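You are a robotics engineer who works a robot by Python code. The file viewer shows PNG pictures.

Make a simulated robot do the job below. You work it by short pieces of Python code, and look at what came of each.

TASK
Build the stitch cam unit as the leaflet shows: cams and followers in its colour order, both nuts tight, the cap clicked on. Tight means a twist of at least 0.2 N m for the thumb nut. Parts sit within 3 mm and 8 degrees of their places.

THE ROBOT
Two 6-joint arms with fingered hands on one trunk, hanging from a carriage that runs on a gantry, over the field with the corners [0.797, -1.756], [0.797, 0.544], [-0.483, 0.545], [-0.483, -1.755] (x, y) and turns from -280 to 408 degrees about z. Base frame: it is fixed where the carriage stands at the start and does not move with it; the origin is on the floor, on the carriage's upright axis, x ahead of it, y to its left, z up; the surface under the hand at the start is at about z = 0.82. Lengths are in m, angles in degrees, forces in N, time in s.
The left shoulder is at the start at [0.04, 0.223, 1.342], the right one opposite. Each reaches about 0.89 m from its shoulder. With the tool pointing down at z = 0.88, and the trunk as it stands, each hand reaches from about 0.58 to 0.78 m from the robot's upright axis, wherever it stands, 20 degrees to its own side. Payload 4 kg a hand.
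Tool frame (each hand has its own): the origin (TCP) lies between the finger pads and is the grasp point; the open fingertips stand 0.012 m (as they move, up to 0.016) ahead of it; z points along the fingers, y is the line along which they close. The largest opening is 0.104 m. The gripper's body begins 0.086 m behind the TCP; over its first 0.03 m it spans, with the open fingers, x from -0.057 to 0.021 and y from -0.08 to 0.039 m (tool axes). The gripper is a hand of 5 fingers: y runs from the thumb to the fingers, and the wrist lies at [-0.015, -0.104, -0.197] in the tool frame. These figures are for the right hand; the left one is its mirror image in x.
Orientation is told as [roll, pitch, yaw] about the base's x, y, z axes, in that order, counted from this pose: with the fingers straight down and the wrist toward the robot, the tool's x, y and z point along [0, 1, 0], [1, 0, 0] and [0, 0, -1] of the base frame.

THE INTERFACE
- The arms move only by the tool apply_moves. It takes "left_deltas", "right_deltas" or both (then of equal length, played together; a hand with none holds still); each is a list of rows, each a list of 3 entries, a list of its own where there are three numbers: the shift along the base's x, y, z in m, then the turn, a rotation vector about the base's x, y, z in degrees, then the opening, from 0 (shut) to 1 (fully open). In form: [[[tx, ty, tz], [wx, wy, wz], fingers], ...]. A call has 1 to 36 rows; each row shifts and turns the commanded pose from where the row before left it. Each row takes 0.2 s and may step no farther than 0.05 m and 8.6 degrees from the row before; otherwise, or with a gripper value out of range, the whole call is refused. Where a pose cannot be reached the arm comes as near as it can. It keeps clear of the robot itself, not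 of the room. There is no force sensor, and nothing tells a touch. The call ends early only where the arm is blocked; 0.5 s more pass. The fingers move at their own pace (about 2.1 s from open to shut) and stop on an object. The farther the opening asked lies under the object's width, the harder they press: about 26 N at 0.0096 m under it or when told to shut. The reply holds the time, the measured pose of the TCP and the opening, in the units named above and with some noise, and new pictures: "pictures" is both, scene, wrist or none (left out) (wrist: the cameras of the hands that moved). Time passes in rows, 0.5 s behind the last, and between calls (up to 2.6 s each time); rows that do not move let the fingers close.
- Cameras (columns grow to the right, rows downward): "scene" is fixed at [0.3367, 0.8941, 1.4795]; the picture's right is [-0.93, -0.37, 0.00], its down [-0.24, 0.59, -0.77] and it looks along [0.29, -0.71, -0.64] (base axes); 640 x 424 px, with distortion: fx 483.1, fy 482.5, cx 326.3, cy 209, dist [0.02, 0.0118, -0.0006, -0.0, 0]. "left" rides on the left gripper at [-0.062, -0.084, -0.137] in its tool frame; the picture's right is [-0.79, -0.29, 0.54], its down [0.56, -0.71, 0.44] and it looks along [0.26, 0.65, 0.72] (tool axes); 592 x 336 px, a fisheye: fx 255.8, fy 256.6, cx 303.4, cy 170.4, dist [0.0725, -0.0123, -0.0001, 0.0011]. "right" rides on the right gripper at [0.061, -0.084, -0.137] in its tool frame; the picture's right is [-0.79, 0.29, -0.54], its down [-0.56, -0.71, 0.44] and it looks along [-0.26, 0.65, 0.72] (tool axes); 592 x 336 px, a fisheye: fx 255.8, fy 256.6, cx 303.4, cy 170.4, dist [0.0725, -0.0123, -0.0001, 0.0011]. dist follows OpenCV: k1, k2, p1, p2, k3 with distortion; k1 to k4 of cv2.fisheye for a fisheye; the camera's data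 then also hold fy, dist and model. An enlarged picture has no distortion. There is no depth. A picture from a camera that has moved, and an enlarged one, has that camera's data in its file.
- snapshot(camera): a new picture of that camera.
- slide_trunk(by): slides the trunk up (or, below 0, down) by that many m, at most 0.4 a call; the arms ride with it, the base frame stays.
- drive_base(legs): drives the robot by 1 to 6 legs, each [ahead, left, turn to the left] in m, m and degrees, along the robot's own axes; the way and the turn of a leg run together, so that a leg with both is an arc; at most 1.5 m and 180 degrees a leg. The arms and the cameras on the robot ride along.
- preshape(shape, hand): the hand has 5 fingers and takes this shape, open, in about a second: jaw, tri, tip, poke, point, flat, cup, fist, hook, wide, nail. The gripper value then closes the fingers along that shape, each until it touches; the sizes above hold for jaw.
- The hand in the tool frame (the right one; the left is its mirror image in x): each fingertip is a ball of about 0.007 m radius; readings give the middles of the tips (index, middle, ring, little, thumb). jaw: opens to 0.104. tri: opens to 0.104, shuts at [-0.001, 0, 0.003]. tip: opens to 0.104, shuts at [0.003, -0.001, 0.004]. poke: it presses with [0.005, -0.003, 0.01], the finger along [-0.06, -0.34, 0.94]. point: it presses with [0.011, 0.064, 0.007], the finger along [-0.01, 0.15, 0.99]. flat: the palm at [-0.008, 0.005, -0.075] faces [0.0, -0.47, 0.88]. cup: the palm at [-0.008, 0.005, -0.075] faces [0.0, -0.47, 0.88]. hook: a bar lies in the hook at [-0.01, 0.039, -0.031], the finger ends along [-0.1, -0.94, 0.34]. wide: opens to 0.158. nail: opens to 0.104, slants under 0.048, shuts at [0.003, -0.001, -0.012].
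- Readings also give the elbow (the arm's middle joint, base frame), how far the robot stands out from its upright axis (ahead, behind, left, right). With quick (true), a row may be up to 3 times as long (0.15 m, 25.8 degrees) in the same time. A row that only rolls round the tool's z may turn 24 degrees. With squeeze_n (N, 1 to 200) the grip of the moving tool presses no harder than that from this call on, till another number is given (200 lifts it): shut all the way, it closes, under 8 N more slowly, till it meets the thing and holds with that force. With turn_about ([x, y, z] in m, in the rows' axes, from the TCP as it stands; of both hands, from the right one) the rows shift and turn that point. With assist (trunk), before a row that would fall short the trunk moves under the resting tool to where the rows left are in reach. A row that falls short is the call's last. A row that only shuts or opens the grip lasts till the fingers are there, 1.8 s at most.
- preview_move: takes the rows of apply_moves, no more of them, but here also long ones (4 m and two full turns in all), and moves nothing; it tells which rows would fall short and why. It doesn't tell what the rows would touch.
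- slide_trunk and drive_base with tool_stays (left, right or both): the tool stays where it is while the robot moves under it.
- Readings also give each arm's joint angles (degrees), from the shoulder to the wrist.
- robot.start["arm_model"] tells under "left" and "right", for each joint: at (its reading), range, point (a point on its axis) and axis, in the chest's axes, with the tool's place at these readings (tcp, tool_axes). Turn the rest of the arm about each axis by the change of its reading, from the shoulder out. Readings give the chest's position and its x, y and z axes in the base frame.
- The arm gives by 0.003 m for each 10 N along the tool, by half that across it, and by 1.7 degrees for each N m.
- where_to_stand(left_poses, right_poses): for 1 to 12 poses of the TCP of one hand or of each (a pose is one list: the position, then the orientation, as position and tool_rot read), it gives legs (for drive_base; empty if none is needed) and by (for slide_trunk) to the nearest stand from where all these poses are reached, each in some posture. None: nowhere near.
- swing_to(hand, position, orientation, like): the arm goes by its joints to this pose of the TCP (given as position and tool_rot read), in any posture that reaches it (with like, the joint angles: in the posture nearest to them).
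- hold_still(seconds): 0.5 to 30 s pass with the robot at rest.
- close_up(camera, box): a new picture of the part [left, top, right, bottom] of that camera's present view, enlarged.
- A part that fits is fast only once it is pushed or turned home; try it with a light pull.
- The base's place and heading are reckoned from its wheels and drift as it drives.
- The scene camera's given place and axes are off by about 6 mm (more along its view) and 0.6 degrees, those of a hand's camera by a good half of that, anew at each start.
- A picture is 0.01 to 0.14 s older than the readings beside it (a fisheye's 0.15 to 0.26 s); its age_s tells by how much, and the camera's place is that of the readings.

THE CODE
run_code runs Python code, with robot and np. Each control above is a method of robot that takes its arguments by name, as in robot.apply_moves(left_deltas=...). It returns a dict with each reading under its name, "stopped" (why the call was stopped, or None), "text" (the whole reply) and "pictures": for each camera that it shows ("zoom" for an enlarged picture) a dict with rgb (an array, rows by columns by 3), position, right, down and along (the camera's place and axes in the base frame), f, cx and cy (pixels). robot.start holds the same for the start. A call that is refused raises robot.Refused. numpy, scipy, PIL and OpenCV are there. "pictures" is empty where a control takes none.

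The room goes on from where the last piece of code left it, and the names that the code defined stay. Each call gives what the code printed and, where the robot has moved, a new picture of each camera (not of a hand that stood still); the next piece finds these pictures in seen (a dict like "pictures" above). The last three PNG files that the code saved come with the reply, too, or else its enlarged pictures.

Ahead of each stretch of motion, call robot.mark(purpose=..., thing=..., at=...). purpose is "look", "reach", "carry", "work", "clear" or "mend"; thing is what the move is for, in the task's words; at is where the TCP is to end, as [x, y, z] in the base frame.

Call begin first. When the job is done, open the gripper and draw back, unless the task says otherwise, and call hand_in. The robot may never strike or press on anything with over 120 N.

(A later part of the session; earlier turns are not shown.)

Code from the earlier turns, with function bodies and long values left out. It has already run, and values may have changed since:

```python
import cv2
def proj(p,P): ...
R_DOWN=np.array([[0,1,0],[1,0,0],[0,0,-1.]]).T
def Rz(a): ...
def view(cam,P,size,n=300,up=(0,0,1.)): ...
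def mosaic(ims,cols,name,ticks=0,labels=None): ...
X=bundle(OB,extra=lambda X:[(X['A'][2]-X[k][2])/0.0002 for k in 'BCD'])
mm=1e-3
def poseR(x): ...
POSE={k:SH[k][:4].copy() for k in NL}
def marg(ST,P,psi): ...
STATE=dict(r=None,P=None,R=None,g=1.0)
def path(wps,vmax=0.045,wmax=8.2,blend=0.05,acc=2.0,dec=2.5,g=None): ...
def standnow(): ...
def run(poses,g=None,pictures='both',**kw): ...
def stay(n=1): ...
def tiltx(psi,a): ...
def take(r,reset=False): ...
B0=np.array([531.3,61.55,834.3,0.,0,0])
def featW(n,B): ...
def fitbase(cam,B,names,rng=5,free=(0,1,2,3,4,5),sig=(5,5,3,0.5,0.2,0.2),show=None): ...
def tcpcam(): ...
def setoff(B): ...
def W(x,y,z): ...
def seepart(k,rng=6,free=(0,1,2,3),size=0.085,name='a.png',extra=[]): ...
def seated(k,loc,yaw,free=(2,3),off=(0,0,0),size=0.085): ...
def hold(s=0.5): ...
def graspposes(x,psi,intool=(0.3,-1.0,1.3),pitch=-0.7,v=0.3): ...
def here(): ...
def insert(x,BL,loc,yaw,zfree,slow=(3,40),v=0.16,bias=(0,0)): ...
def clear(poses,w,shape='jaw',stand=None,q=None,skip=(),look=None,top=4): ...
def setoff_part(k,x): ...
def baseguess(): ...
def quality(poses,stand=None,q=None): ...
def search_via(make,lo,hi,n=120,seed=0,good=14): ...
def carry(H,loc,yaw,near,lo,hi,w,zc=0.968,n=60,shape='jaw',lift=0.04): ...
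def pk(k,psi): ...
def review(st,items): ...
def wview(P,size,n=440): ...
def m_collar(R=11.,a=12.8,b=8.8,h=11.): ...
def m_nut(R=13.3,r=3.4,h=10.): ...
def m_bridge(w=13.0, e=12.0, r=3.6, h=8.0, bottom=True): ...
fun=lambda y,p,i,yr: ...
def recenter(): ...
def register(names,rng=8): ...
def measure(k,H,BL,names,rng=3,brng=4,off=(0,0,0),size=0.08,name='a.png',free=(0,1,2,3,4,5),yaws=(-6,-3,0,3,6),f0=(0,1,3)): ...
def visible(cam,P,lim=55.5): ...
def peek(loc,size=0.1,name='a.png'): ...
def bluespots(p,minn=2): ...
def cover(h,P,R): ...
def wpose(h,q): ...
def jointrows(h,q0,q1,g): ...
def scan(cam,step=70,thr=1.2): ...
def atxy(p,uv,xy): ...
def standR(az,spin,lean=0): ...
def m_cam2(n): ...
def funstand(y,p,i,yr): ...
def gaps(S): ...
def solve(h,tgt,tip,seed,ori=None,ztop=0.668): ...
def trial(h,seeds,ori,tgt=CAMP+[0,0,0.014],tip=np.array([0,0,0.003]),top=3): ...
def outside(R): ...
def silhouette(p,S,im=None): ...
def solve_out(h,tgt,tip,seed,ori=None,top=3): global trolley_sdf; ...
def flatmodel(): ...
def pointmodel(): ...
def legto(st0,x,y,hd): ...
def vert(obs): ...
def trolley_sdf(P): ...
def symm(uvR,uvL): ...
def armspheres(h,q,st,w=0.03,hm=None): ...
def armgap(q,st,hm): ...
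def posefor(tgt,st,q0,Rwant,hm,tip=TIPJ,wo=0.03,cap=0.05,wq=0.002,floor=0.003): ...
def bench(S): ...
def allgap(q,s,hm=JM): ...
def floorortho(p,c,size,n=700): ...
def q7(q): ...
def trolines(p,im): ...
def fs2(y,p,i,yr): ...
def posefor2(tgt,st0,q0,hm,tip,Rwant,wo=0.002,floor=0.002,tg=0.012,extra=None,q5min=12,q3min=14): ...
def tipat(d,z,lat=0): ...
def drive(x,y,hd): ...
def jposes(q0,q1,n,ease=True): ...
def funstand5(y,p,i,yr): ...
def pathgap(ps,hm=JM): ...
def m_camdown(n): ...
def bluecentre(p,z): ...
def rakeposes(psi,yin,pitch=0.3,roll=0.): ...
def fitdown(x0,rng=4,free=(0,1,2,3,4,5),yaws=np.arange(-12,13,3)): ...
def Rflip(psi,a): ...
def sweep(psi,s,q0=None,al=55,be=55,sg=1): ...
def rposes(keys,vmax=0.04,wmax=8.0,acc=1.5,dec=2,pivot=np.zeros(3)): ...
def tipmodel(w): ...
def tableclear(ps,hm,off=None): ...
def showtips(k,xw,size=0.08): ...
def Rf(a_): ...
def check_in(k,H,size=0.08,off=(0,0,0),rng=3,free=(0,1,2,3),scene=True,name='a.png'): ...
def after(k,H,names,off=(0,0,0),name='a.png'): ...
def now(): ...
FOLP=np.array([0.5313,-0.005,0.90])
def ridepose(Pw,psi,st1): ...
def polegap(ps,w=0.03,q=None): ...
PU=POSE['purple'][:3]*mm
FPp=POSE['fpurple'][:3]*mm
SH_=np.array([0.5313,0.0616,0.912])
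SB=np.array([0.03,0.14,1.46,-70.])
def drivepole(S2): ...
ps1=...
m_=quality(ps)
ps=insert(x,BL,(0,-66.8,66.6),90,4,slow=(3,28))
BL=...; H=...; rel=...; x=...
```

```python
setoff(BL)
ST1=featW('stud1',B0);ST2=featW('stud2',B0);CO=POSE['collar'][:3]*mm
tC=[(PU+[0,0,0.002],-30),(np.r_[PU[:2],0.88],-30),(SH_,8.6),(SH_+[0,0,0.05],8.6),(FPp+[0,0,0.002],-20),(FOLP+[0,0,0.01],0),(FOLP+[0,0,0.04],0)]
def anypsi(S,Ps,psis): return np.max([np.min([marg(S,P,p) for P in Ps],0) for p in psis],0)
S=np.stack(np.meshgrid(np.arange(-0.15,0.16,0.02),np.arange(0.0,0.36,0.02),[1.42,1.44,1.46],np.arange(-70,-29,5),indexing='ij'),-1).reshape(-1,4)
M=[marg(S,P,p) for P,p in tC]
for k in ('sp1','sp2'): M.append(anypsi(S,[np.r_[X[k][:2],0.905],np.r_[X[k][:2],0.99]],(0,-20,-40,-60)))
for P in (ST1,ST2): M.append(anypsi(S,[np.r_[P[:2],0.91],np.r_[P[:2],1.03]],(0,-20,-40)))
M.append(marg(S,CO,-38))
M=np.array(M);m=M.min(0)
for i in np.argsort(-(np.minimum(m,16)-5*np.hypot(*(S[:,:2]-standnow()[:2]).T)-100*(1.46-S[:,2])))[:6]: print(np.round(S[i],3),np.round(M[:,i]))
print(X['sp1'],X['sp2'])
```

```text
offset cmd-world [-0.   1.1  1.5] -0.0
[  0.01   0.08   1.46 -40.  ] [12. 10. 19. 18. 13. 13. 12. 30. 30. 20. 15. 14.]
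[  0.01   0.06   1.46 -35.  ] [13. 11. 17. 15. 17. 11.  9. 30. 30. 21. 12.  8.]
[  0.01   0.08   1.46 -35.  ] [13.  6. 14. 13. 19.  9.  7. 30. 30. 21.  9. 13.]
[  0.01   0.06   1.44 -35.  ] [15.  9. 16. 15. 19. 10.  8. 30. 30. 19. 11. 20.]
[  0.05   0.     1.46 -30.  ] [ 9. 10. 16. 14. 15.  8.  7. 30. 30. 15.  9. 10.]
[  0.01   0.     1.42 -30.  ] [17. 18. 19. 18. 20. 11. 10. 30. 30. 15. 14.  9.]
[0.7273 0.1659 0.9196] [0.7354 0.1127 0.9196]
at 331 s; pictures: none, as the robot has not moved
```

```python
S=np.stack(np.meshgrid(np.arange(-0.25,0.26,0.02),np.arange(-0.2,0.40,0.02),[1.40,1.43,1.46],np.arange(-80,-9,5),indexing='ij'),-1).reshape(-1,4)
MC=np.array([marg(S,P,p) for P,p in tC])
MS=[anypsi(S,[np.r_[X[k][:2],0.905],np.r_[X[k][:2],0.99]],(0,-20,-40,-60)) for k in ('sp1','sp2')]+[anypsi(S,[np.r_[P[:2],0.91],np.r_[P[:2],1.03]],(0,-20,-40)) for P in (ST1,ST2)]+[marg(S,CO,-38)]
MS=np.array(MS)
MB=np.array([marg(S,[0.783,0.329,0.83],0),marg(S,[0.783,0.329,0.9],0),marg(S,[0.5313,0.035,0.93],0),marg(S,[0.5313,0.035,0.965],0),anypsi(S,[[0.848,0.242,0.835],[0.848,0.242,0.9]],(0,-20,-40,-60,-80))])
def top(M,near,n=4,cap=18):
    m=M.min(0)
    for i in np.argsort(-(np.minimum(m,cap)-5*np.hypot(*(S[:,:2]-near[:2]).T)-60*(1.46-S[:,2])))[:n]: print(np.round(S[i],3),np.round(M[:,i]))
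print('C');top(MC,standnow());print('C+S');top(np.vstack([MC,MS]),standnow());print('S+B');top(np.vstack([MS,MB]),standnow());print('all');top(np.vstack([MC,MS,MB]),standnow())
pl_=np.arange(-200,91,10)
for st_ in [(0.05,0.2,1.46,-60),(0.05,0.1,1.46,-50),(0.01,0.08,1.46,-40),(0.1,0.1,1.46,-40),(0.1,0.2,1.46,-55),(0.03,0.14,1.46,-70)]:
    for nm_,P in (('s1',ST1),('s2',ST2)):
        print(st_,nm_,''.join('#' if v>=10 else ('+' if v>=3 else '.') for v in [marg(np.array([st_]),np.r_[P[:2],0.945],p)[0] for p in pl_]))
```

```text
C
[ -0.13   0.2    1.43 -40.  ] [18. 17. 20. 20. 26. 16. 16.]
[ -0.15   0.2    1.4  -40.  ] [21. 19. 21. 21. 28. 18. 17.]
[ -0.13   0.22   1.43 -40.  ] [20. 17. 19. 18. 26. 15. 15.]
[ -0.11   0.22   1.46 -40.  ] [14. 16. 17. 17. 19. 13. 14.]
C+S
[  0.01   0.08   1.46 -40.  ] [12. 10. 19. 18. 13. 13. 12. 30. 30. 20. 15. 14.]
[  0.01   0.06   1.46 -35.  ] [13. 11. 17. 15. 17. 11.  9. 30. 30. 21. 12.  8.]
[  0.01   0.08   1.46 -35.  ] [13.  6. 14. 13. 19.  9.  7. 30. 30. 21.  9. 13.]
[  0.05  -0.     1.46 -30.  ] [ 9. 10. 16. 14. 15.  8.  7. 30. 30. 15.  9. 10.]
S+B
[  0.07   0.4    1.43 -70.  ] [30. 30. 21. 17. 14. 30. 30. 15. 14. 13.]
[  0.07   0.4    1.4  -70.  ] [30. 30. 18. 16. 15. 30. 30. 15. 14. 28.]
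[  0.09   0.38   1.43 -70.  ] [30. 30. 17. 14. 12. 30. 24. 13. 12. 23.]
[  0.05   0.4    1.4  -70.  ] [30. 30. 19. 19. 14. 30. 19. 17. 17. 23.]
all
[  0.11   0.4    1.46 -60.  ] [ 2.  6.  3.  1. 30.  3.  2. 30. 30.  4.  1. 21. 30. 30.  2.  1. 13.]
[  0.09  -0.02   1.43 -35.  ] [ 1.  6. 18. 16.  2.  9.  7. 30. 30.  0.  8. 18.  7. 23. 15. 14.  7.]
[  0.13  -0.     1.46 -35.  ] [11.  7. 10.  6.  2.  2. -1. 30. 30.  5. -2. 13. 15. 22.  6.  3.  1.]
[  0.07   0.4    1.43 -60.  ] [ 8.  0.  7.  5. 30.  6.  5. 30. 30. 12.  5. 24. 30. 30.  6.  5.  4.]
(0.05, 0.2, 1.46, -60) s1 ..+#######################+...
(0.05, 0.2, 1.46, -60) s2 ...++#####################++..
(0.05, 0.1, 1.46, -50) s1 ...+#######################+..
(0.05, 0.1, 1.46, -50) s2 ....++##############++++++++..
(0.01, 0.08, 1.46, -40) s1 .....+######################+.
(0.01, 0.08, 1.46, -40) s2 .....+#############+++++++++++
(0.1, 0.1, 1.46, -40) s1 .....+###############++++++++.
(0.1, 0.1, 1.46, -40) s2 ......+#######++..............
(0.1, 0.2, 1.46, -55) s1 ...+##################+++++...
(0.1, 0.2, 1.46, -55) s2 ....+##########+++........++..
(0.03, 0.14, 1.46, -70) s1 ......................+.......
(0.03, 0.14, 1.46, -70) s2 .+#######################+....
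at 331 s; pictures: none, as the robot has not moved
```

```python
def showm(st_):
    S=np.array([st_]);print(st_,'C',np.round([marg(S,P,p)[0] for P,p in tC]),'S',np.round([anypsi(S,[np.r_[X[k][:2],0.905],np.r_[X[k][:2],0.99]],(0,-20,-40,-60))[0] for k in ('sp1','sp2')]+[anypsi(S,[np.r_[P[:2],0.91],np.r_[P[:2],1.03]],(0,-20,-40))[0] for P in (ST1,ST2)]+[marg(S,CO,-38)[0]]),
      'B',np.round([marg(S,[0.783,0.329,0.83],0)[0],marg(S,[0.783,0.329,0.9],0)[0],marg(S,[0.5313,0.035,0.93],0)[0],marg(S,[0.5313,0.035,0.965],0)[0],anypsi(S,[[0.848,0.242,0.835],[0.848,0.242,0.9]],(0,-20,-40,-60,-80))[0]]))
for st_ in [(0.05,0.2,1.46,-60),(0.07,0.22,1.46,-60),(0.09,0.2,1.46,-60),(0.09,0.16,1.46,-55),(-0.05,0.2,1.46,-50),(-0.09,0.2,1.46,-45),(-0.11,0.22,1.46,-40),(0.01,0.08,1.46,-40)]: showm(st_)
SC=np.array([0.01,0.08,1.46,-40.])
review(SC,[('purple',PU+[0,0,0.001],-30,0.06),('purple up',np.r_[PU[:2],0.87],-30,0.06),('shaft',SH_,8.6,0.045),('shaft up',SH_+[0,0,0.05],8.6,0.045),('fpurple',FPp,-20,0.03),('fol',FOLP+[0,0,0.012],0,0.018),('collar',CO,-38,0.035)])
```

```text
(0.05, 0.2, 1.46, -60) C [-30. -30.  20.  19.  13.  16.  15.] S [ 30.  30.   7.  20. -28.] B [ 7. 23. 19. 18.  2.]
(0.07, 0.22, 1.46, -60) C [-30. -30.  15.  14.  16.  12.  11.] S [ 30.  30.  16.  14. -28.] B [20. 15. 14. 13. -3.]
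(0.09, 0.2, 1.46, -60) C [-30. -30.  13.  11.   7.  10.   9.] S [ 30.  30.  13.  11. -28.] B [19. 16. 12. 10. 22.]
(0.09, 0.16, 1.46, -55) C [-30. -30.  12.  10.   9.   8.   7.] S [ 30.  30.  11.   8. -29.] B [17. 14. 10.  9. -1.]
(-0.05, 0.2, 1.46, -50) C [-10. -30.  23.  23.  17.  19.  19.] S [29. 25. 28. 23.  1.] B [-29.  -9.  22.  22. -30.]
(-0.09, 0.2, 1.46, -45) C [ 6. -5. 22. 22. 20. 18. 18.] S [-21. -25.  30.  21. -29.] B [-30. -30.  21.  21. -30.]
(-0.11, 0.22, 1.46, -40) C [14. 16. 17. 17. 19. 13. 14.] S [-30. -30.  30.  14. -30.] B [-30. -30.  16.  16. -30.]
(0.01, 0.08, 1.46, -40) C [12. 10. 19. 18. 13. 13. 12.] S [30. 30. 20. 15. 14.] B [-26.  17.  17.  16. -30.]
[  0.01   0.08   1.46 -40.  ]
   purple -30 rows 1 margin 20@0 dq 0 err 0.0000 q [-32.  57.  52. 144. -25. -85.] | barrel-pole 24@0, palm-pole 24@0 | sight arm 3, barrel -10, cam 54
   purple up -30 rows 1 margin 11@0 dq 0 err 0.0307 q [-55.  62.  82.  72.   4.  -2.] | barrel-pole 24@0, palm-pole 24@0 | sight arm 42, barrel -6, cam 57
   shaft 8.6 rows 1 margin 19@0 dq 0 err 0.0000 q [ -8.  -4.  97. -34. -65.  55.] | fingers-stud1 14@0, thumb-shaft 17@0 | sight arm 139, barrel 76, cam 143
   shaft up 8.6 rows 1 margin 18@0 dq 0 err 0.0000 q [ -7.  -5. 106. -32. -73.  49.] | thumb-shaft 23@0, fingers-shaft 24@0 | sight arm 143, barrel 80, cam 146
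   fpurple -20 rows 1 margin 44@0 dq 0 err 0.0000 q [-22.  37.  78.  23. -23.  26.] | fingers-sp1 129@0, palm-sp1 139@0 | sight arm 55, barrel 24, cam 91
   fol 0 rows 1 margin 13@0 dq 0 err 0.0000 q [ -3. -10.  91. -36. -61.  47.] | fingers-pin1 7@0, fingers-pin2 7@0 | sight arm 134, barrel 74, cam 141
   collar -38 rows 1 margin 47@0 dq 0 err 0.0000 q [ -0.  45.  49.  86. -34. -52.] | fingers-leaflet 133@0, arm-pole 134@0 | sight arm 23, barrel 11, cam 60
at 331 s; pictures: none, as the robot has not moved
```

```python
SC=np.array([-0.11,0.22,1.46,-40.])
review(SC,[('purple',PU+[0,0,0.001],-30,0.06),('purple up',np.r_[PU[:2],0.87],-30,0.06),('shaft',SH_,8.6,0.045),('shaft up',SH_+[0,0,0.05],8.6,0.045),('fpurple',FPp,-20,0.03),('fol',FOLP+[0,0,0.012],0,0.018)])
Pr,pr_=ridepose(W(0.57,0.42,0.962),-32,SC);print(Pr,pr_)
def make(v): return path([([*STATE['P'][:2],0.966],STATE['psi'],0.8,here()),([v[0],v[1],0.968],v[2],1,tiltx(v[2],-0.7)),(Pr,pr_,1,tiltx(pr_,-0.7))],blend=[0.01,0.04])
psA=search_via(make,(0.57,-0.08,-140),(0.68,0.02,-90),20)
with Sim() as s_:
    s_.go(psA,0.032,skip=('pin1','pin2'));drivepole(SC);s_.drive(SC,0.032)
    ps1=path([(W(PU[0],PU[1]-0.01,0.89),-30,0.8,tiltx(-30,-0.7)),(W(PU[0],PU[1],0.86),-30,0.6,tiltx(-30,-0.7)),(W(PU[0],PU[1],0.832),-30,0.3,tiltx(-30,-0.7))]);polegap(ps1,0.06);print(quality(ps1));s_.go(ps1,0.06,shape='tri')
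    Hs=(np.array([-4,-1,1.0])*mm,R_DOWN.T@Rz(81.4));ps2=carry(Hs,(0,0,123),90,8,(0.50,0.17,-20),(0.6,0.3,5),0.045,n=24,shape='tri');polegap(ps2)
```

```text
[ -0.11   0.22   1.46 -40.  ]
   purple -30 rows 1 margin 53@0 dq 0 err 0.0000 q [ -6.  46.  55.  78. -27. -35.] | barrel-pole 24@0, palm-pole 24@0 | sight arm 3, barrel -10, cam 54
   purple up -30 rows 1 margin 51@0 dq 0 err 0.0000 q [-15.  51.  67.  71. -26. -20.] | barrel-pole 24@0, palm-pole 24@0 | sight arm 7, barrel -6, cam 57
   shaft 8.6 rows 1 margin 17@0 dq 0 err 0.0000 q [ 24.  -6.  57. -38. -60.  63.] | fingers-stud1 14@0, thumb-shaft 17@0 | sight arm 139, barrel 76, cam 143
   shaft up 8.6 rows 1 margin 17@0 dq 0 err 0.0000 q [ 23.  -6.  67. -36. -68.  57.] | thumb-shaft 23@0, fingers-shaft 24@0 | sight arm 143, barrel 80, cam 146
   fpurple -20 rows 1 margin 48@0 dq 0 err 0.0000 q [ 14.  25.  51.  21. -32.   7.] | fingers-sp1 129@0, palm-sp1 139@0 | sight arm 55, barrel 24, cam 91
   fol 0 rows 1 margin 14@0 dq 0 err 0.0000 q [ 31.  -9.  44. -41. -53.  62.] | fingers-pin1 7@0, fingers-pin2 7@0 | sight arm 134, barrel 74, cam 141
[ 0.7171 -0.0241  0.9644] -62.099999999999994
via [   0.616   -0.01  -136.822] margin 16 dq 15 rows 19 length 0.24
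rows 19 margin 16@0 dq 15 err 0.0000 q [-23.  58.  92.  45. -31.  18.] | fingers-stud2 17@0, palm-stud2 39@0, thumb-stud2 42@0, fingers-shaft 45@0
drive pole 103
drive -> [0.57  0.421 0.964] -32 nearest 43 ('fingers', 'sp1')
pole 23 ('palm', 7)
(np.float64(14.93936460486249), np.float64(10.995263176836978))
rows 9 margin 43@0 dq 11 err 0.0000 q [ -6.  46.  55.  79. -27. -36.] | palm-pole 24@7, barrel-pole 24@7, fingers-pole 26@8, thumb-pole 32@8
to [0.5316 0.0667 0.9598] 8.6
via [  0.571   0.17  -20.   ] margin 15 dq 16 rows 16 length 0.50
rows 16 margin 17@14 dq 16 err 0.0000 q [ 23.  -6.  67. -36. -68.  57.] | thumb-stud1 17@11, thumb-shaft 21@15, fingers-shaft 23@15, palm-pole 24@0 | sight arm 142, barrel 79, cam 145
pole 23 ('palm', 1)
at 331 s; pictures: none, as the robot has not moved
```

```python
robot.mark(purpose='clear',thing='orange follower',at=[0.531,0.0,0.966])
run(stay(1),0.030/0.104,pictures='none')
r=run(psA,pictures='none')
robot.mark(purpose='reach',thing='purple cam',at=[0.570,0.511,0.832])
r=drive(*SC[[0,1,3]])
i0=seated('forange',(0,-66.7,66),90,off=(0,0.005,0));i1=seated('orange',(0,0,66),90)
r=robot.preshape(shape='tip',hand='left');take(r);STATE['g']=1.0
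Bw=register(['fpurple','collar','nut1','purple','bridge'],8)
mosaic([i0,i1],2,'c.png')
```

```text
t 332.8 stopped None pos [0.5303, 0.0012, 0.9009] rot [1.1, -0.4, 176.8] w 0.031 q [-2.3, 37.6, 0.0, 85.9, 71.9, -99.9, -114.6] base [0.0269, 0.1425, -70.1] chest z 1.4609
  tips [[-0.0063, 0.0229, 0.0043], [0.0099, 0.0221, 0.0039], [0.0274, 0.0218, -0.0001], [0.0479, 0.023, -0.0123], [0.0002, -0.0224, 0.0031]]
  err mm [-0.5 -0.8 -1.9] deg [ 0.15  0.28 -0.1 ]
t 337.0 stopped None pos [0.7164, -0.025, 0.9622] rot [-0.1, -0.7, -62.1] w 0.0317 q [-22.0, 56.9, 0.0, 91.6, 45.7, -32.0, 16.6] base [0.0269, 0.1425, -70.1] chest z 1.4609
  tips [[-0.0063, 0.0229, 0.0043], [0.0099, 0.0221, 0.0039], [0.0274, 0.0218, -0.0001], [0.0479, 0.023, -0.0123], [0.0002, -0.0224, 0.0031]]
  err mm [-0.7 -0.9 -2.2] deg [-0.05  0.09 -0.  ]

ride vs reading mm [-3.   2.6  1.3]
t 338.9 stopped None pos [0.5736, 0.4236, 0.9625] rot [-0.2, -0.8, -31.9] w 0.0317 q [-21.9, 57.0, 0.0, 91.5, 46.2, -31.9, 16.1] base [-0.1091, 0.2204, -39.7] chest z 1.4603
  tips [[-0.0063, 0.0229, 0.0043], [0.0099, 0.0221, 0.0039], [0.0274, 0.0218, -0.0001], [0.0479, 0.023, -0.0123], [0.0004, -0.0238, 0.0029]]
forange seated [  0.   -66.7   66.05  88.45   0.     0.  ] [(0.35, 0.171)]
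orange seated [ 0.    0.   66.74 90.06  0.    0.  ] [(0.2, 0.142)]
   fpurple [-1.21  1.02 -0.44 -0.23] [(0.84, 0.048)]
   collar [-1.73  1.02  0.62  0.11] [(0.88, 0.089)]
   nut1 [-2.62  1.73  1.38 -0.38] [(0.88, 0.087)]
   purple [-0.32  1.04 -0.27  0.14] [(0.78, 0.082)]
   bridge [ 0.06  9.57 -1.94 -0.23] [(0.19, 0.022)]
world in cam frame [-1.02  1.   -0.63  0.05 -0.04 -0.21] res 1.3
off [-1.8  1.7  1.1] 0.13
at 340 s; pictures: scene, right, left, c.png
```

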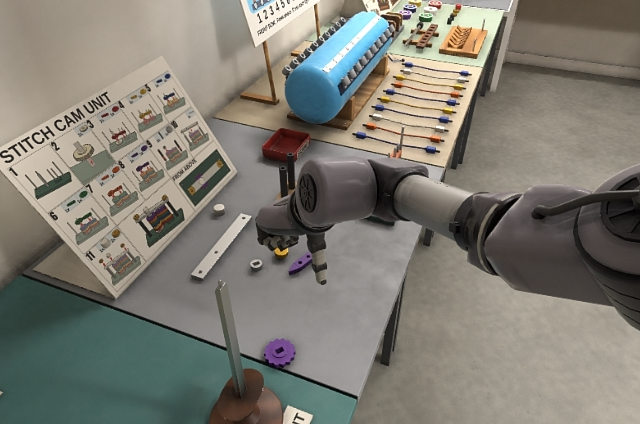

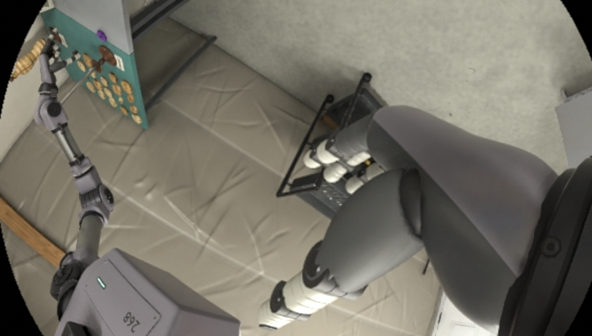

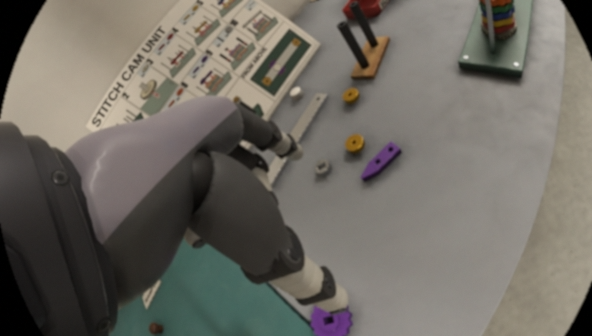

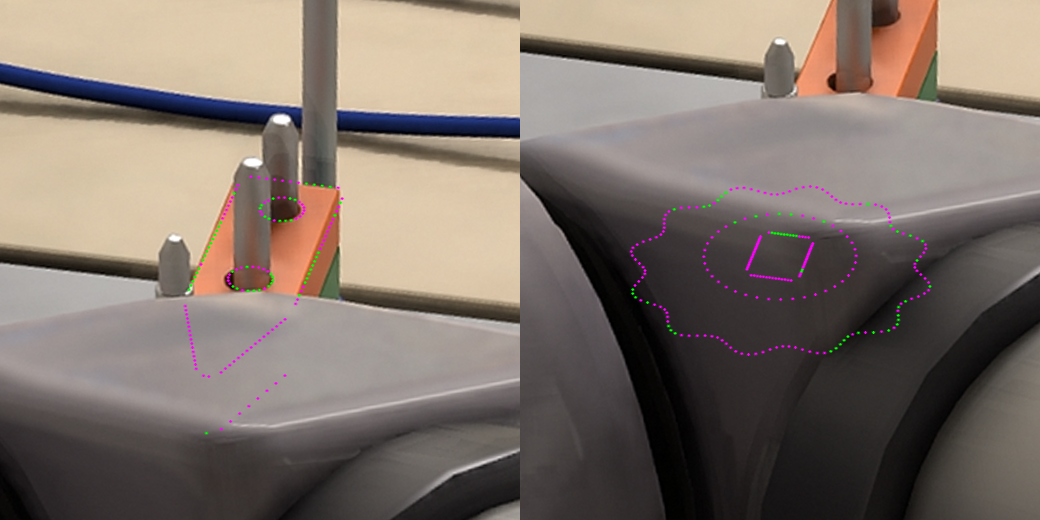

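```python
pg=POSE['purple'][3]-81.4
ch=PU-Rz(pg)@R_DOWN@np.array([-0.004,-0.001,0])
ps1=path([(W(ch[0],ch[1]-0.012,0.90),pg,0.8,tiltx(pg,-0.7)),(W(ch[0],ch[1],0.86),pg,0.6,tiltx(pg,-0.7))],blend=0.03);polegap(ps1,0.06)
r=run(ps1,0.060/0.104,pictures='none');r=hold()
x=seepart('purple',name='b.png');setoff_part('purple',x)
ps,H=graspposes(x,x[3]-81.4,intool=(-4,-1.0,0.2),v=0.22)
r=run(ps,pictures='none');r=hold()
x,H=check_in('purple',H)
Pm,Rm=tcpcam();tw=np.array(STATE['r']['left_fingertips'])[[0,4]]@Rm.T+Pm-x[:3]*mm
print('tips r,angle,z',np.round(np.c_[np.hypot(tw[:,0],tw[:,1])/mm,(np.degrees(np.arctan2(tw[:,1],tw[:,0]))-x[3])%(360/14),tw[:,2]/mm],1))
```

```text
pole 20 ('palm', 6)
t 342.4 stopped None pos [0.5728, 0.5124, 0.8596] rot [-0.2, -0.7, -30.5] w 0.0596 q [-11.3, 48.8, 0.0, 63.5, 75.1, -26.6, -27.1] base [-0.1093, 0.2206, -39.7] chest z 1.4603
  tips [[-0.009, 0.0365, 0.0038], [0.01, -0.004, -0.0476], [0.026, -0.0062, -0.055], [0.0423, -0.0083, -0.0618], [0.0002, -0.038, 0.0027]]
  err mm [ 1.4 -3.4 -1.5] deg [-0.17  0.1  -0.37]
t 342.9 stopped None pos [0.5729, 0.5125, 0.8596] rot [-0.2, -0.7, -30.5] w 0.0596 q [-11.3, 48.8, 0.0, 63.5, 75.1, -26.6, -27.1] base [-0.1093, 0.2206, -39.7] chest z 1.4603
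  tips [[-0.009, 0.0365, 0.0038], [0.01, -0.004, -0.0476], [0.026, -0.0062, -0.055], [0.0423, -0.0083, -0.0618], [0.0002, -0.038, 0.0027]]
  err mm [ 1.5 -3.3 -1.5]
purple [569.53 512.46 831.    51.57   0.     0.  ] vs plan [0.76 1.19 0.08 0.31] [(0.93, 0.063)] sd [0.08 0.02 0.12 0.07] in tool [-2.4  -1.29 28.76]
offset [-1.1  2.8  1.2] 0.76
grasp delta [  0.7   1.2 -28.5] 0.8
!! clock: 344.5
left_position: [0.5759, 0.5136, 0.8326]
left_tool_rot: [0.1, -1.0, -29.7]
left_gripper_width: 0.0598
left_shape: tip
left_fingertips: [[-0.009, 0.0365, 0.0038], [0.01, -0.004, -0.0476], [0.026, -0.0062, -0.055], [0.0423, -0.0083, -0.0618], [0.0002, -0.038, 0.0027]]
left_joint angles: [-4.5, 45.1, 0.0, 53.7, 79.0, -27.1, -37.9]
left_elbow: [0.2281, 0.5484, 1.2143]
right_position: [-0.1635, -0.1057, 1.1951]
right_tool_rot: [-171.5, 75.8, 96.4]
right_gripper_width: 0.1037
right_shape: jaw
right_fingertips: [[0.0109, 0.057, 0.0029], [-0.0099, 0.0589, 0.0039], [-0.0305, 0.059, 0.0004], [-0.0545, 0.0557, -0.0183], [-0.0001, -0.0591, 0.0027]]
right_joint angles: [-38.4, 100.0, 0.0, 121
t 344.5 stopped None pos [0.5759, 0.5136, 0.8326] rot [0.1, -1.0, -29.7] w 0.0598 q [-4.5, 45.1, 0.0, 53.7, 79.0, -27.1, -37.9] base [-0.1093, 0.2206, -39.7] chest z 1.4603
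  tips [[-0.009, 0.0365, 0.0038], [0.01, -0.004, -0.0476], [0.026, -0.0062, -0.055], [0.0423, -0.0083, -0.0618], [0.0002, -0.038, 0.0027]]
  err mm [ 3.7 -3.4  0. ] deg [-0.42 -0.14 -0.33]
t 345.0 stopped None pos [0.5759, 0.5136, 0.8325] rot [0.1, -0.8, -29.7] w 0.0598 q [-4.5, 45.1, 0.0, 53.7, 79.0, -27.1, -37.8] base [-0.1093, 0.2206, -39.7] chest z 1.4603
  tips [[-0.009, 0.0365, 0.0038], [0.01, -0.004, -0.0476], [0.026, -0.0062, -0.055], [0.0423, -0.0083, -0.0618], [0.0002, -0.038, 0.0027]]
  err mm [ 3.7 -3.4 -0.1]
purple held [570.17 513.01 830.39  51.71   0.09  -0.23] [(0.89, 0.058)] sd [0.08 0.02 0.11 0.07] in tool [-4.63 -2.73  0.92]
   yaw in hand 81.4 tilt [-0.   0.7]
tips r,angle,z [[39.5 15.1 -2.3]
 [35.6 13.7 -2.3]]
at 345 s; pictures: scene, left, b.png, a.png
```

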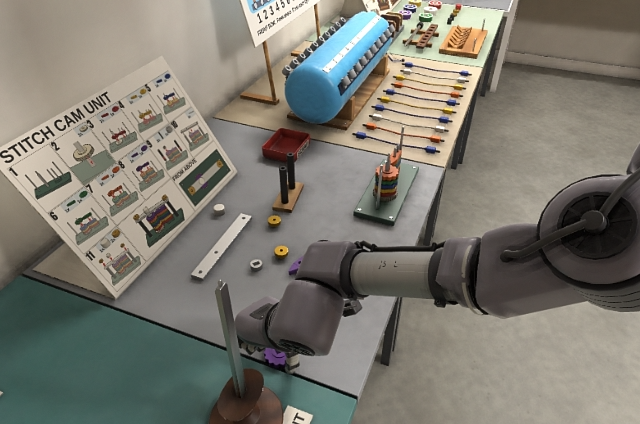

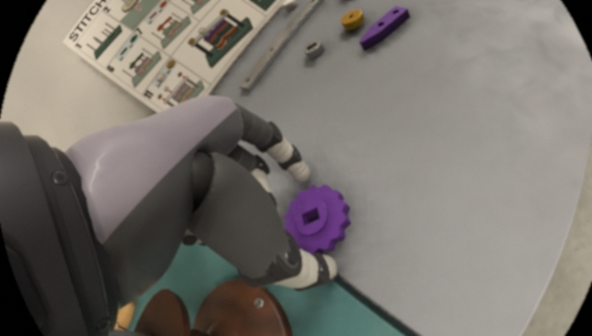

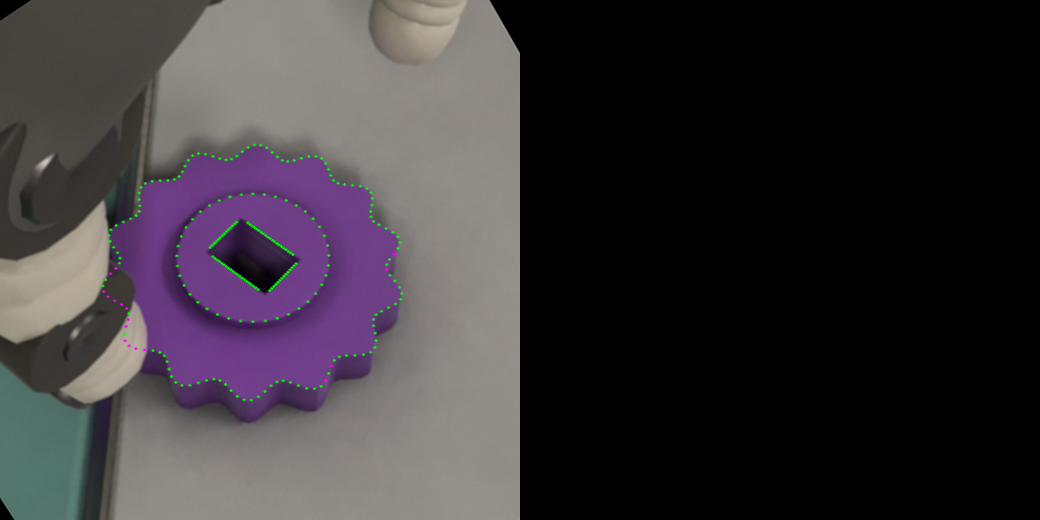

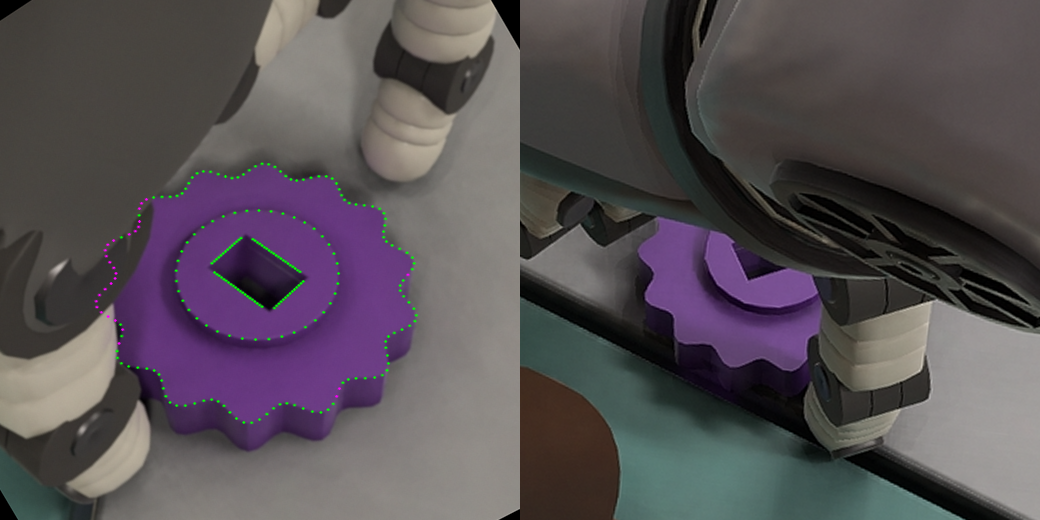

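```python
recenter()
P=STATE['P']+STATE['R']@np.array([-0.4,-1.4,0])*mm+[0,0,-0.0017]
r=run([(P,STATE['R'],STATE['psi'])]*5,[STATE['g']]*2+[0.038/0.104]*3,pictures='none',squeeze_n=8);r=hold()
def tipsrel(x,n=None,idx=(0,4)):
    Pm,Rm=tcpcam();tw=np.array(STATE['r']['left_fingertips'])[list(idx)]@Rm.T+Pm-x[:3]*mm
    a_=(np.degrees(np.arctan2(tw[:,1],tw[:,0]))-x[3])%(360/n if n else 360)
    print('tips r,angle,z',np.round(np.c_[np.hypot(tw[:,0],tw[:,1])/mm,a_,tw[:,2]/mm],1).tolist())
x,H=check_in('purple',(np.array([-4.2,-1.3,-0.5])*mm,H[1]),free=(0,1,2,3,4,5));tipsrel(x,14)
```

```text
t 346.8 stopped None pos [0.5753, 0.5132, 0.8308] rot [0.0, -0.4, -29.7] w 0.0433 q [-4.6, 45.1, 0.0, 53.8, 78.3, -27.4, -37.0] base [-0.1094, 0.2206, -39.7] chest z 1.4603
  tips [[-0.0078, 0.0259, 0.004], [0.0102, -0.0038, -0.0511], [0.0262, -0.0068, -0.0596], [0.042, -0.0089, -0.0642], [-0.0005, -0.0321, 0.0031]]
  err mm [ 1.4 -1.8  0.6] deg [-0.21  0.43 -0.33]
t 347.3 stopped None pos [0.5753, 0.5132, 0.8308] rot [0.0, -0.4, -29.7] w 0.0429 q [-4.6, 45.1, 0.0, 53.8, 78.2, -27.4, -37.0] base [-0.1094, 0.2206, -39.7] chest z 1.4603
  tips [[-0.0078, 0.0259, 0.004], [0.0097, -0.004, -0.0558], [0.027, -0.0061, -0.0629], [0.0421, -0.0084, -0.0679], [-0.0005, -0.0321, 0.0031]]
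  err mm [ 1.4 -1.8  0.6]
purple held [569.2  512.66 830.2   51.26  -0.11  -0.94] [(0.82, 0.057)] sd [0.13 0.02 0.19 0.09 0.15 0.14] in tool [-4.77 -3.06  1.06]
   yaw in hand 80.9 tilt [ 0.3 -0.4]
tips r,angle,z [[29.1, 16.0, -2.7], [29.3, 13.6, -2.3]]
at 347 s; pictures: scene, left, a.png
```

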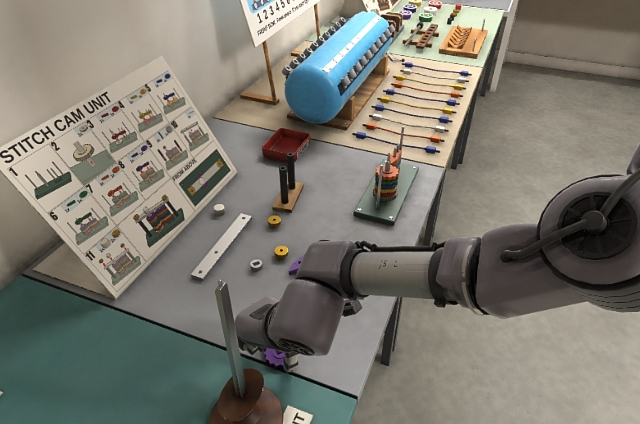

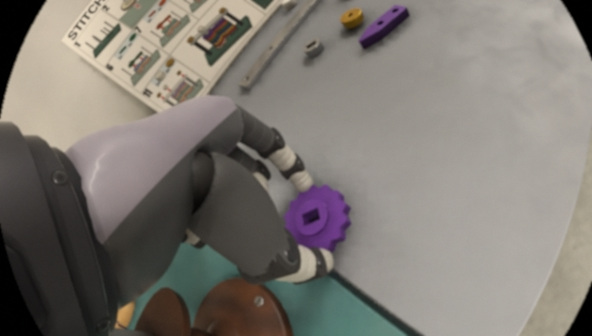

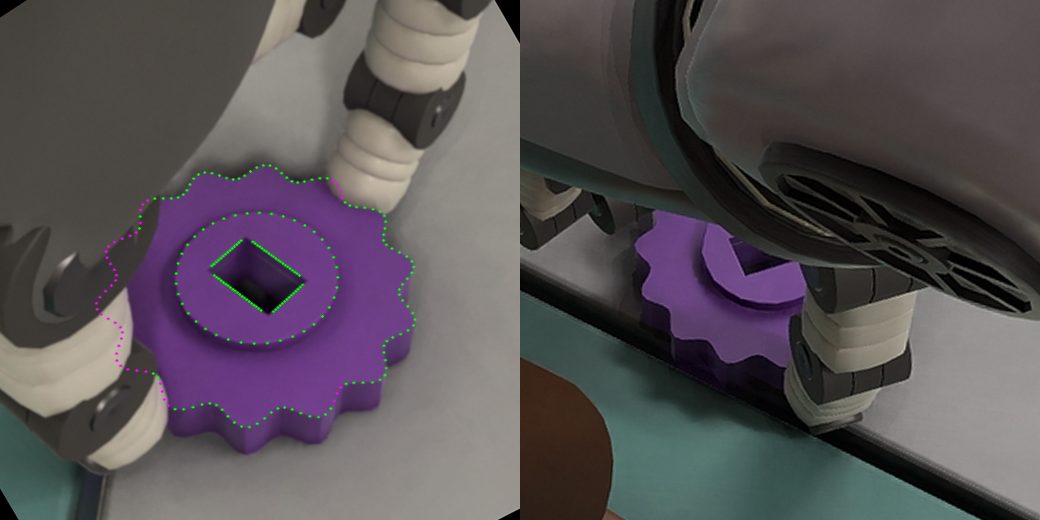

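```python
robot.mark(purpose='carry',thing='purple cam',at=[0.531,0.0665,0.912])
ps=path([(STATE['P']+[0,0,0.016],STATE['psi'],0.25,here()),(W(0.54,0.25,0.85),-10,0.8,tiltx(-10,-0.7))],blend=0.012,acc=2,dec=2);print(quality(ps));polegap(ps,0.044);clear(ps,0.044,'tri')
r=run(ps,pictures='none');r=hold()
x,H=check_in('purple',H,free=(0,1,2,3,4,5));tipsrel(x,14)
```

```text
(np.float64(15.599511296145476), np.float64(16.759025064350258))
pole 21 ('palm', 0)
rows 11 margin 37@10 dq 17 err 0.0000 q [  4.  14.  71.  -8. -43.  37.] | palm-pole 22@0, barrel-pole 23@0, fingers-pole 24@0, thumb-pole 30@0
t 350.0 stopped None pos [0.5418, 0.2497, 0.851] rot [-0.2, -0.8, -10.4] w 0.0417 q [3.2, 14.3, 0.0, 71.8, -7.4, -42.5, 36.8] base [-0.1093, 0.2206, -39.7] chest z 1.4603
  tips [[-0.008, 0.026, 0.0035], [0.0109, -0.0032, -0.0581], [0.0277, -0.0047, -0.0662], [0.0428, -0.0081, -0.0708], [0.0014, -0.0326, 0.0033]]
  err mm [-0.3 -0.8  0.4] deg [-0.21 -0.06 -0.4 ]
t 350.5 stopped None pos [0.5414, 0.2497, 0.8509] rot [-0.3, -0.8, -10.4] w 0.0417 q [3.2, 14.3, 0.0, 71.8, -7.3, -42.5, 36.8] base [-0.1093, 0.2206, -39.7] chest z 1.4603
  tips [[-0.008, 0.026, 0.0035], [0.0109, -0.0032, -0.0581], [0.0277, -0.0047, -0.0662], [0.0428, -0.0081, -0.0708], [0.0014, -0.0326, 0.0033]]
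  err mm [-0.7 -0.8  0.3]
purple held [536.32 245.06 847.68  69.61  -0.18  -1.19] [(0.82, 0.056)] sd [0.12 0.05 0.18 0.09 0.14 0.14] in tool [-4.62 -2.53  1.41]
   yaw in hand 80.0 tilt [ 0.4 -0.4]
tips r,angle,z [[28.8, 16.1, -1.7], [30.6, 11.5, -2.3]]
at 351 s; pictures: scene, left, a.png
```

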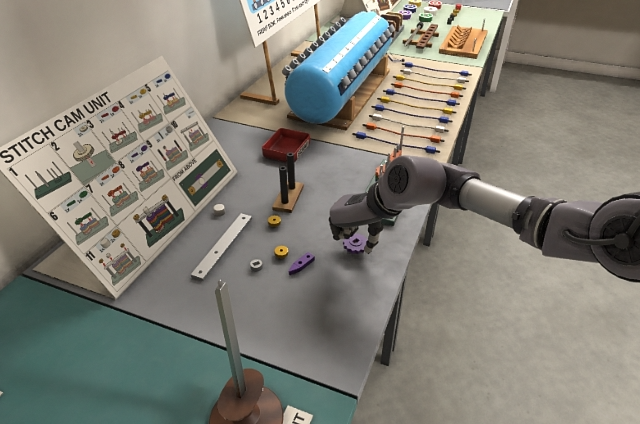

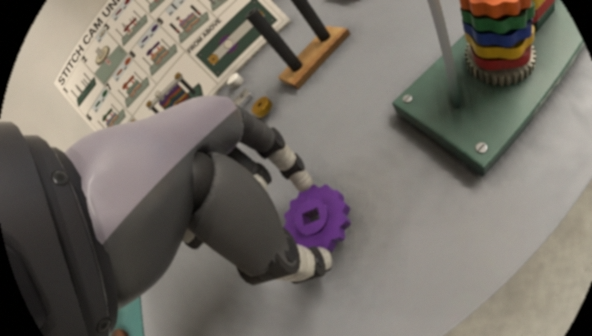

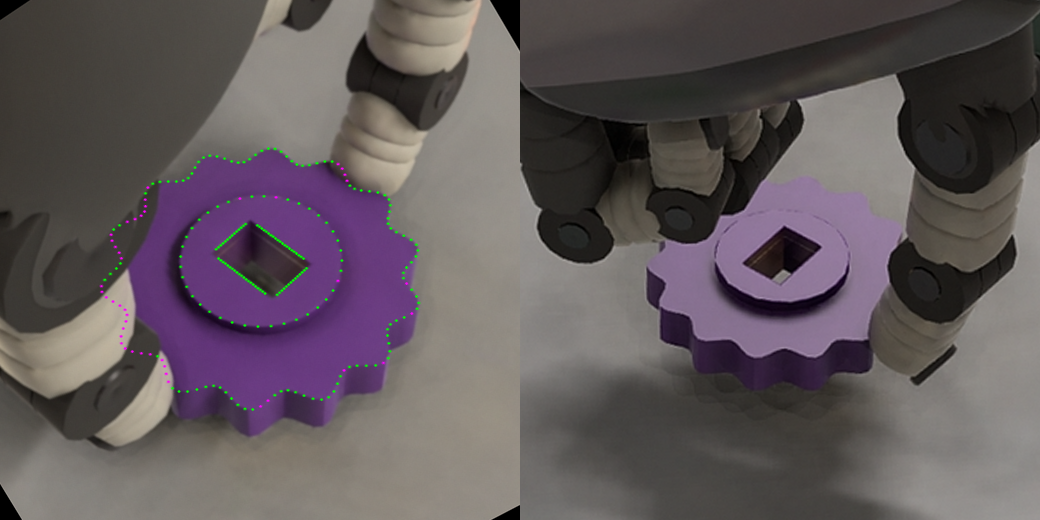

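```python
BL,i1=fitbase('left',baseguess(),['A','B','D','stud1'],rng=5);setoff(BL)
ps=carry(H,(0,0,122.5),90,10,(0.53,0.17,-8),(0.56,0.21,6),0.043,n=12,shape='tri',lift=0.02)
m_=quality(ps);print(m_)
if m_[0]>5:
    r=run(ps);r=hold()
    x,H,BL,rel=measure('purple',H,baseguess(),['B','D','pin1','pin2','stud2','C'],f0=(0,1,2,3,4,5))
```

```text
left base [530.76  61.17 833.3   -0.03  -0.02  -0.04] sd [0.26 0.14 0.36 0.09 0.17 0.17] {'A': 1.0, 'B': 1.0}
offset cmd-world [2.1 0.9 0.4] 0.39
to [0.5351 0.0675 0.9586] 10.4
via [0.533 0.17  6.   ] margin 17 dq 9 rows 9 length 0.24
rows 9 margin 17@7 dq 9 err 0.0000 q [ 24.  -6.  66. -36. -68.  59.] | thumb-shaft 18@8, fingers-shaft 23@8, thumb-stud1 25@5, fingers-stud1 26@5 | sight arm 142, barrel 81, cam 147
(np.float64(16.874311489838068), np.float64(8.608993680510387))
t 352.7 stopped None pos [0.5333, 0.0658, 0.9583] rot [-0.6, 0.4, 10.0] w 0.0432 q [23.5, -6.4, 0.0, 65.9, -36.2, -67.8, 58.8] base [-0.1094, 0.2206, -39.7] chest z 1.4603
  tips [[-0.008, 0.0253, 0.0045], [0.0109, -0.0032, -0.0581], [0.0277, -0.0047, -0.0662], [0.0428, -0.0081, -0.0708], [0.0, -0.033, 0.0022]]
  err mm [-1.8 -1.7 -0.3] deg [-0.22 -0.07 -0.36]
t 353.2 stopped None pos [0.5333, 0.066, 0.9583] rot [-0.6, 0.4, 10.0] w 0.0432 q [23.4, -6.3, 0.0, 66.0, -36.1, -67.8, 58.8] base [-0.1093, 0.2206, -39.7] chest z 1.4603
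  tips [[-0.008, 0.0253, 0.0045], [0.0109, -0.0032, -0.0581], [0.0277, -0.0047, -0.0662], [0.0428, -0.0081, -0.0708], [0.0, -0.033, 0.0022]]
  err mm [-1.8 -1.5 -0.3]
left base [531.23  60.93 833.89  -0.02   0.18   0.13] sd [0.03 0.02 0.09 0.02 0.02 0.04] {'B': 1.0, 'D': 1.0, 'pin1': 0.69, 'pin2': 0.69, 'stud2': 0.91, 'C': 0.2}
hand [ -0.59  -1.   123.68  91.3   -1.05  -0.93] [(0.82, 0.04)] scene [ -0.94   0.5  125.4   91.36  -0.7   -0.59] [(0.87, 0.04)] tri [ -0.69  -1.24 124.23] gap 0.34
purple JOINT rel [ -0.74  -1.27 124.26  91.16  -0.85  -0.36] [(0.76, 0.101), (0.71, 0.111)] sd [0.02 0.02 0.02 0.08 0.05 0.07] in tool [-5.39 -3.24  0.77]
at 353 s; pictures: scene, left, a.png
```

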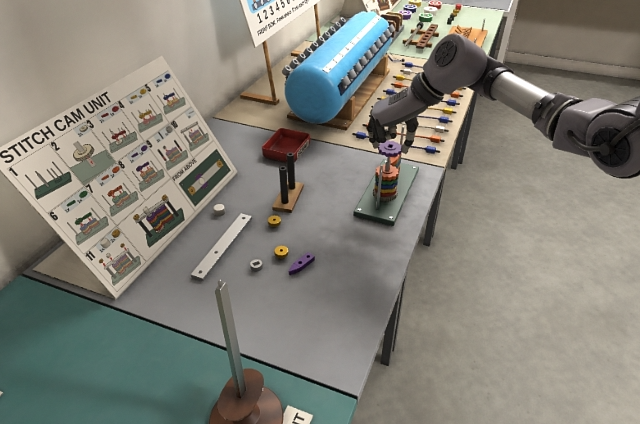

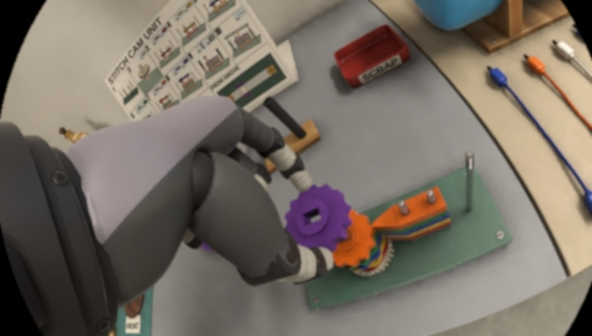

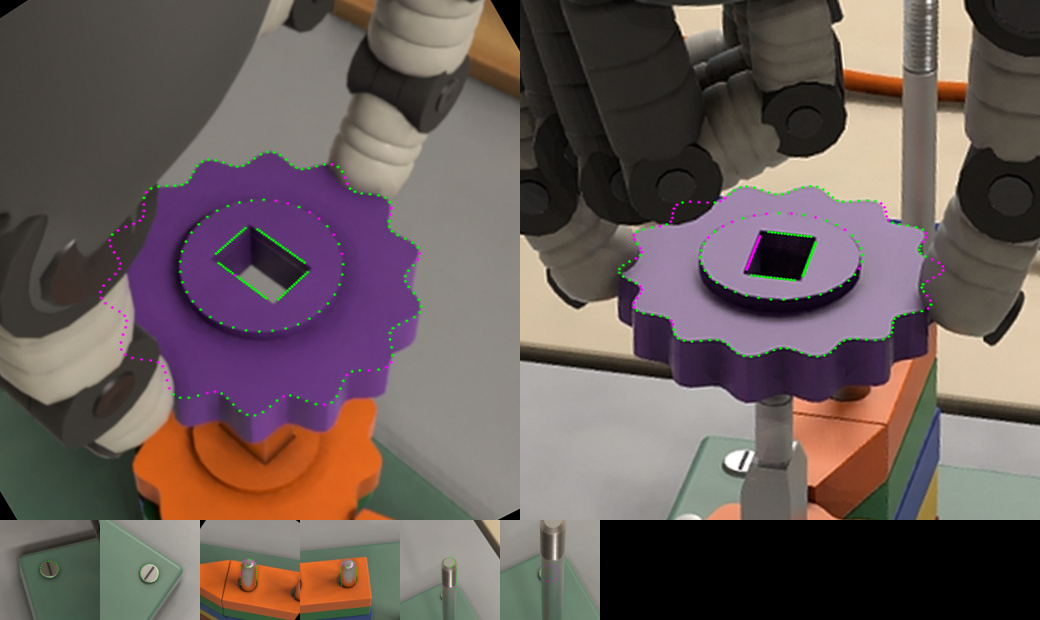

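```python
setoff(BL)
Pt,Rt=tcpcam();Pw=STATE['P']-STATE['off'];Rw=poseR(BL).T@Rt
qs=view('scene',Pw+Rw@[0.04,0.01,-0.04],0.1,800);im=qs['rgb'].copy()
for yy_ in np.arange(-0.02,0.051,0.01):
    for zz_ in np.arange(-0.07,-0.019,0.01):
        u=np.ravel(proj(qs,Pw+Rw@[0.053,yy_,zz_]));cv2.circle(im,tuple(np.round(u).astype(int)),2,(0,255,0),-1);cv2.putText(im,'%d,%d'%(round(yy_*1000),round(zz_*1000)),tuple(np.round(u).astype(int)+[3,-3]),0,0.33,(255,255,0),1)
mosaic([im],1,'c.png')
print('stud1 top in tool when seated',np.round(Rw.T@(featW('stud1',B0)-(Pw+[0.0007,0.0013,-(rel[2]-77)*mm]))/mm,1))
```

```text
offset cmd-world [ 2.2  1.3 -0.7] 0.26
stud1 top in tool when seated [ 49.4   6.5 -35.4]
at 353 s; pictures: c.png
```

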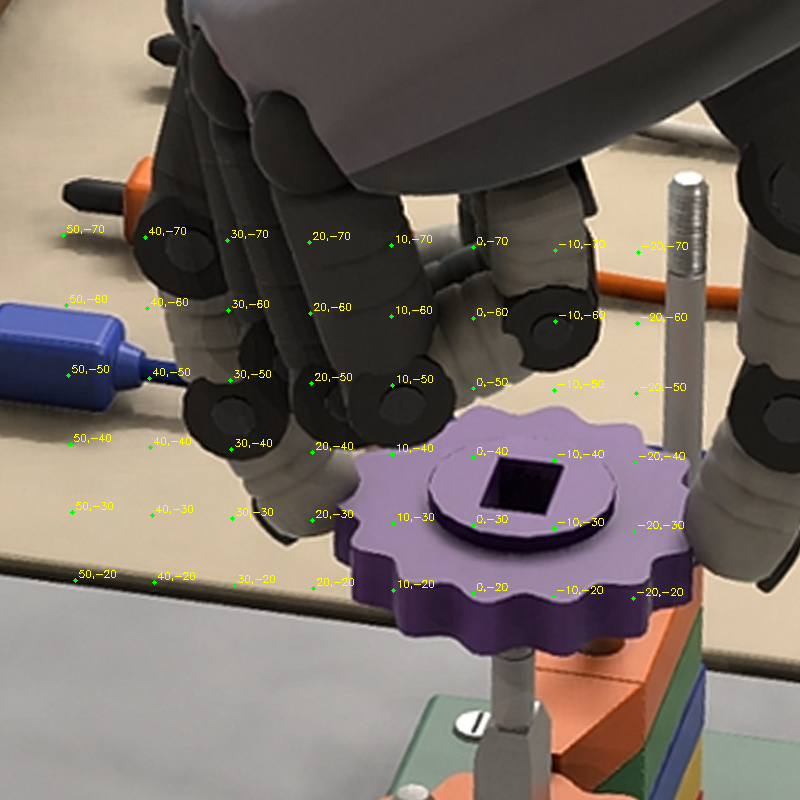

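```python
ps=insert(x,BL,(0,0,78.2),90,4,slow=(3,42));clear(ps,0.042,'tri',skip=('shaft',))
r=run(ps,pictures='none');r=hold()
x,H,BL,rel=after('purple',H,['B','D','pin1','pin2','stud2'])
```

```text
insert delta [  0.8   1.4 -46. ] -1.16 [0.86 0.36 0.  ]
rows 8 margin 17@0 dq 2 err 0.0000 q [ 24.  -5.  55. -38. -60.  63.] | fingers-stud1 10@7, palm-stud1 38@7, thumb-stud1 50@2, thumb-pin1 52@6
t 355.0 stopped None pos [0.535, 0.0698, 0.9127] rot [0.3, 0.6, 8.8] w 0.0421 q [24.2, -5.3, 0.0, 55.9, -37.5, -60.3, 62.8] base [-0.1094, 0.2206, -39.7] chest z 1.4603
  tips [[-0.008, 0.0253, 0.0045], [0.0109, -0.0032, -0.0581], [0.0277, -0.0047, -0.0662], [0.0428, -0.0081, -0.0708], [0.0, -0.033, 0.0022]]
  err mm [-0.8  1.   0.1] deg [-0.22 -0.07 -0.41]
t 355.5 stopped None pos [0.535, 0.0699, 0.9127] rot [0.3, 0.6, 8.8] w 0.0421 q [24.2, -5.3, 0.0, 56.0, -37.4, -60.3, 62.8] base [-0.1094, 0.2206, -39.7] chest z 1.4603
  tips [[-0.008, 0.0253, 0.0045], [0.0109, -0.0032, -0.0581], [0.0277, -0.0047, -0.0662], [0.0428, -0.0081, -0.0708], [0.0, -0.033, 0.0022]]
  err mm [-0.8  1.1  0.1]
left base [529.98  62.01 833.15   0.08   0.09   0.18] sd [0.03 0.02 0.07 0.02 0.02 0.04] {'B': 1.0, 'D': 1.0, 'pin1': 0.75, 'pin2': 0.72, 'stud2': 1.0}
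hand [-0.03  0.52 77.76 90.46  0.05  0.12] [(0.54, 0.113)] scene [ 0.15  1.27 77.76 89.47  0.05  0.12] [(0.6, 0.095)] tri [ 0.23  0.73 77.37] gap 0.10
purple JOINT rel [ 0.24  0.69 77.41 90.03 -0.13 -0.46] [(0.56, 0.091), (0.6, 0.099)] sd [0.02 0.02 0.02 0.08 0.06 0.07] in tool [-5.75 -3.72  1.13]
at 356 s; pictures: scene, left, a.png
```

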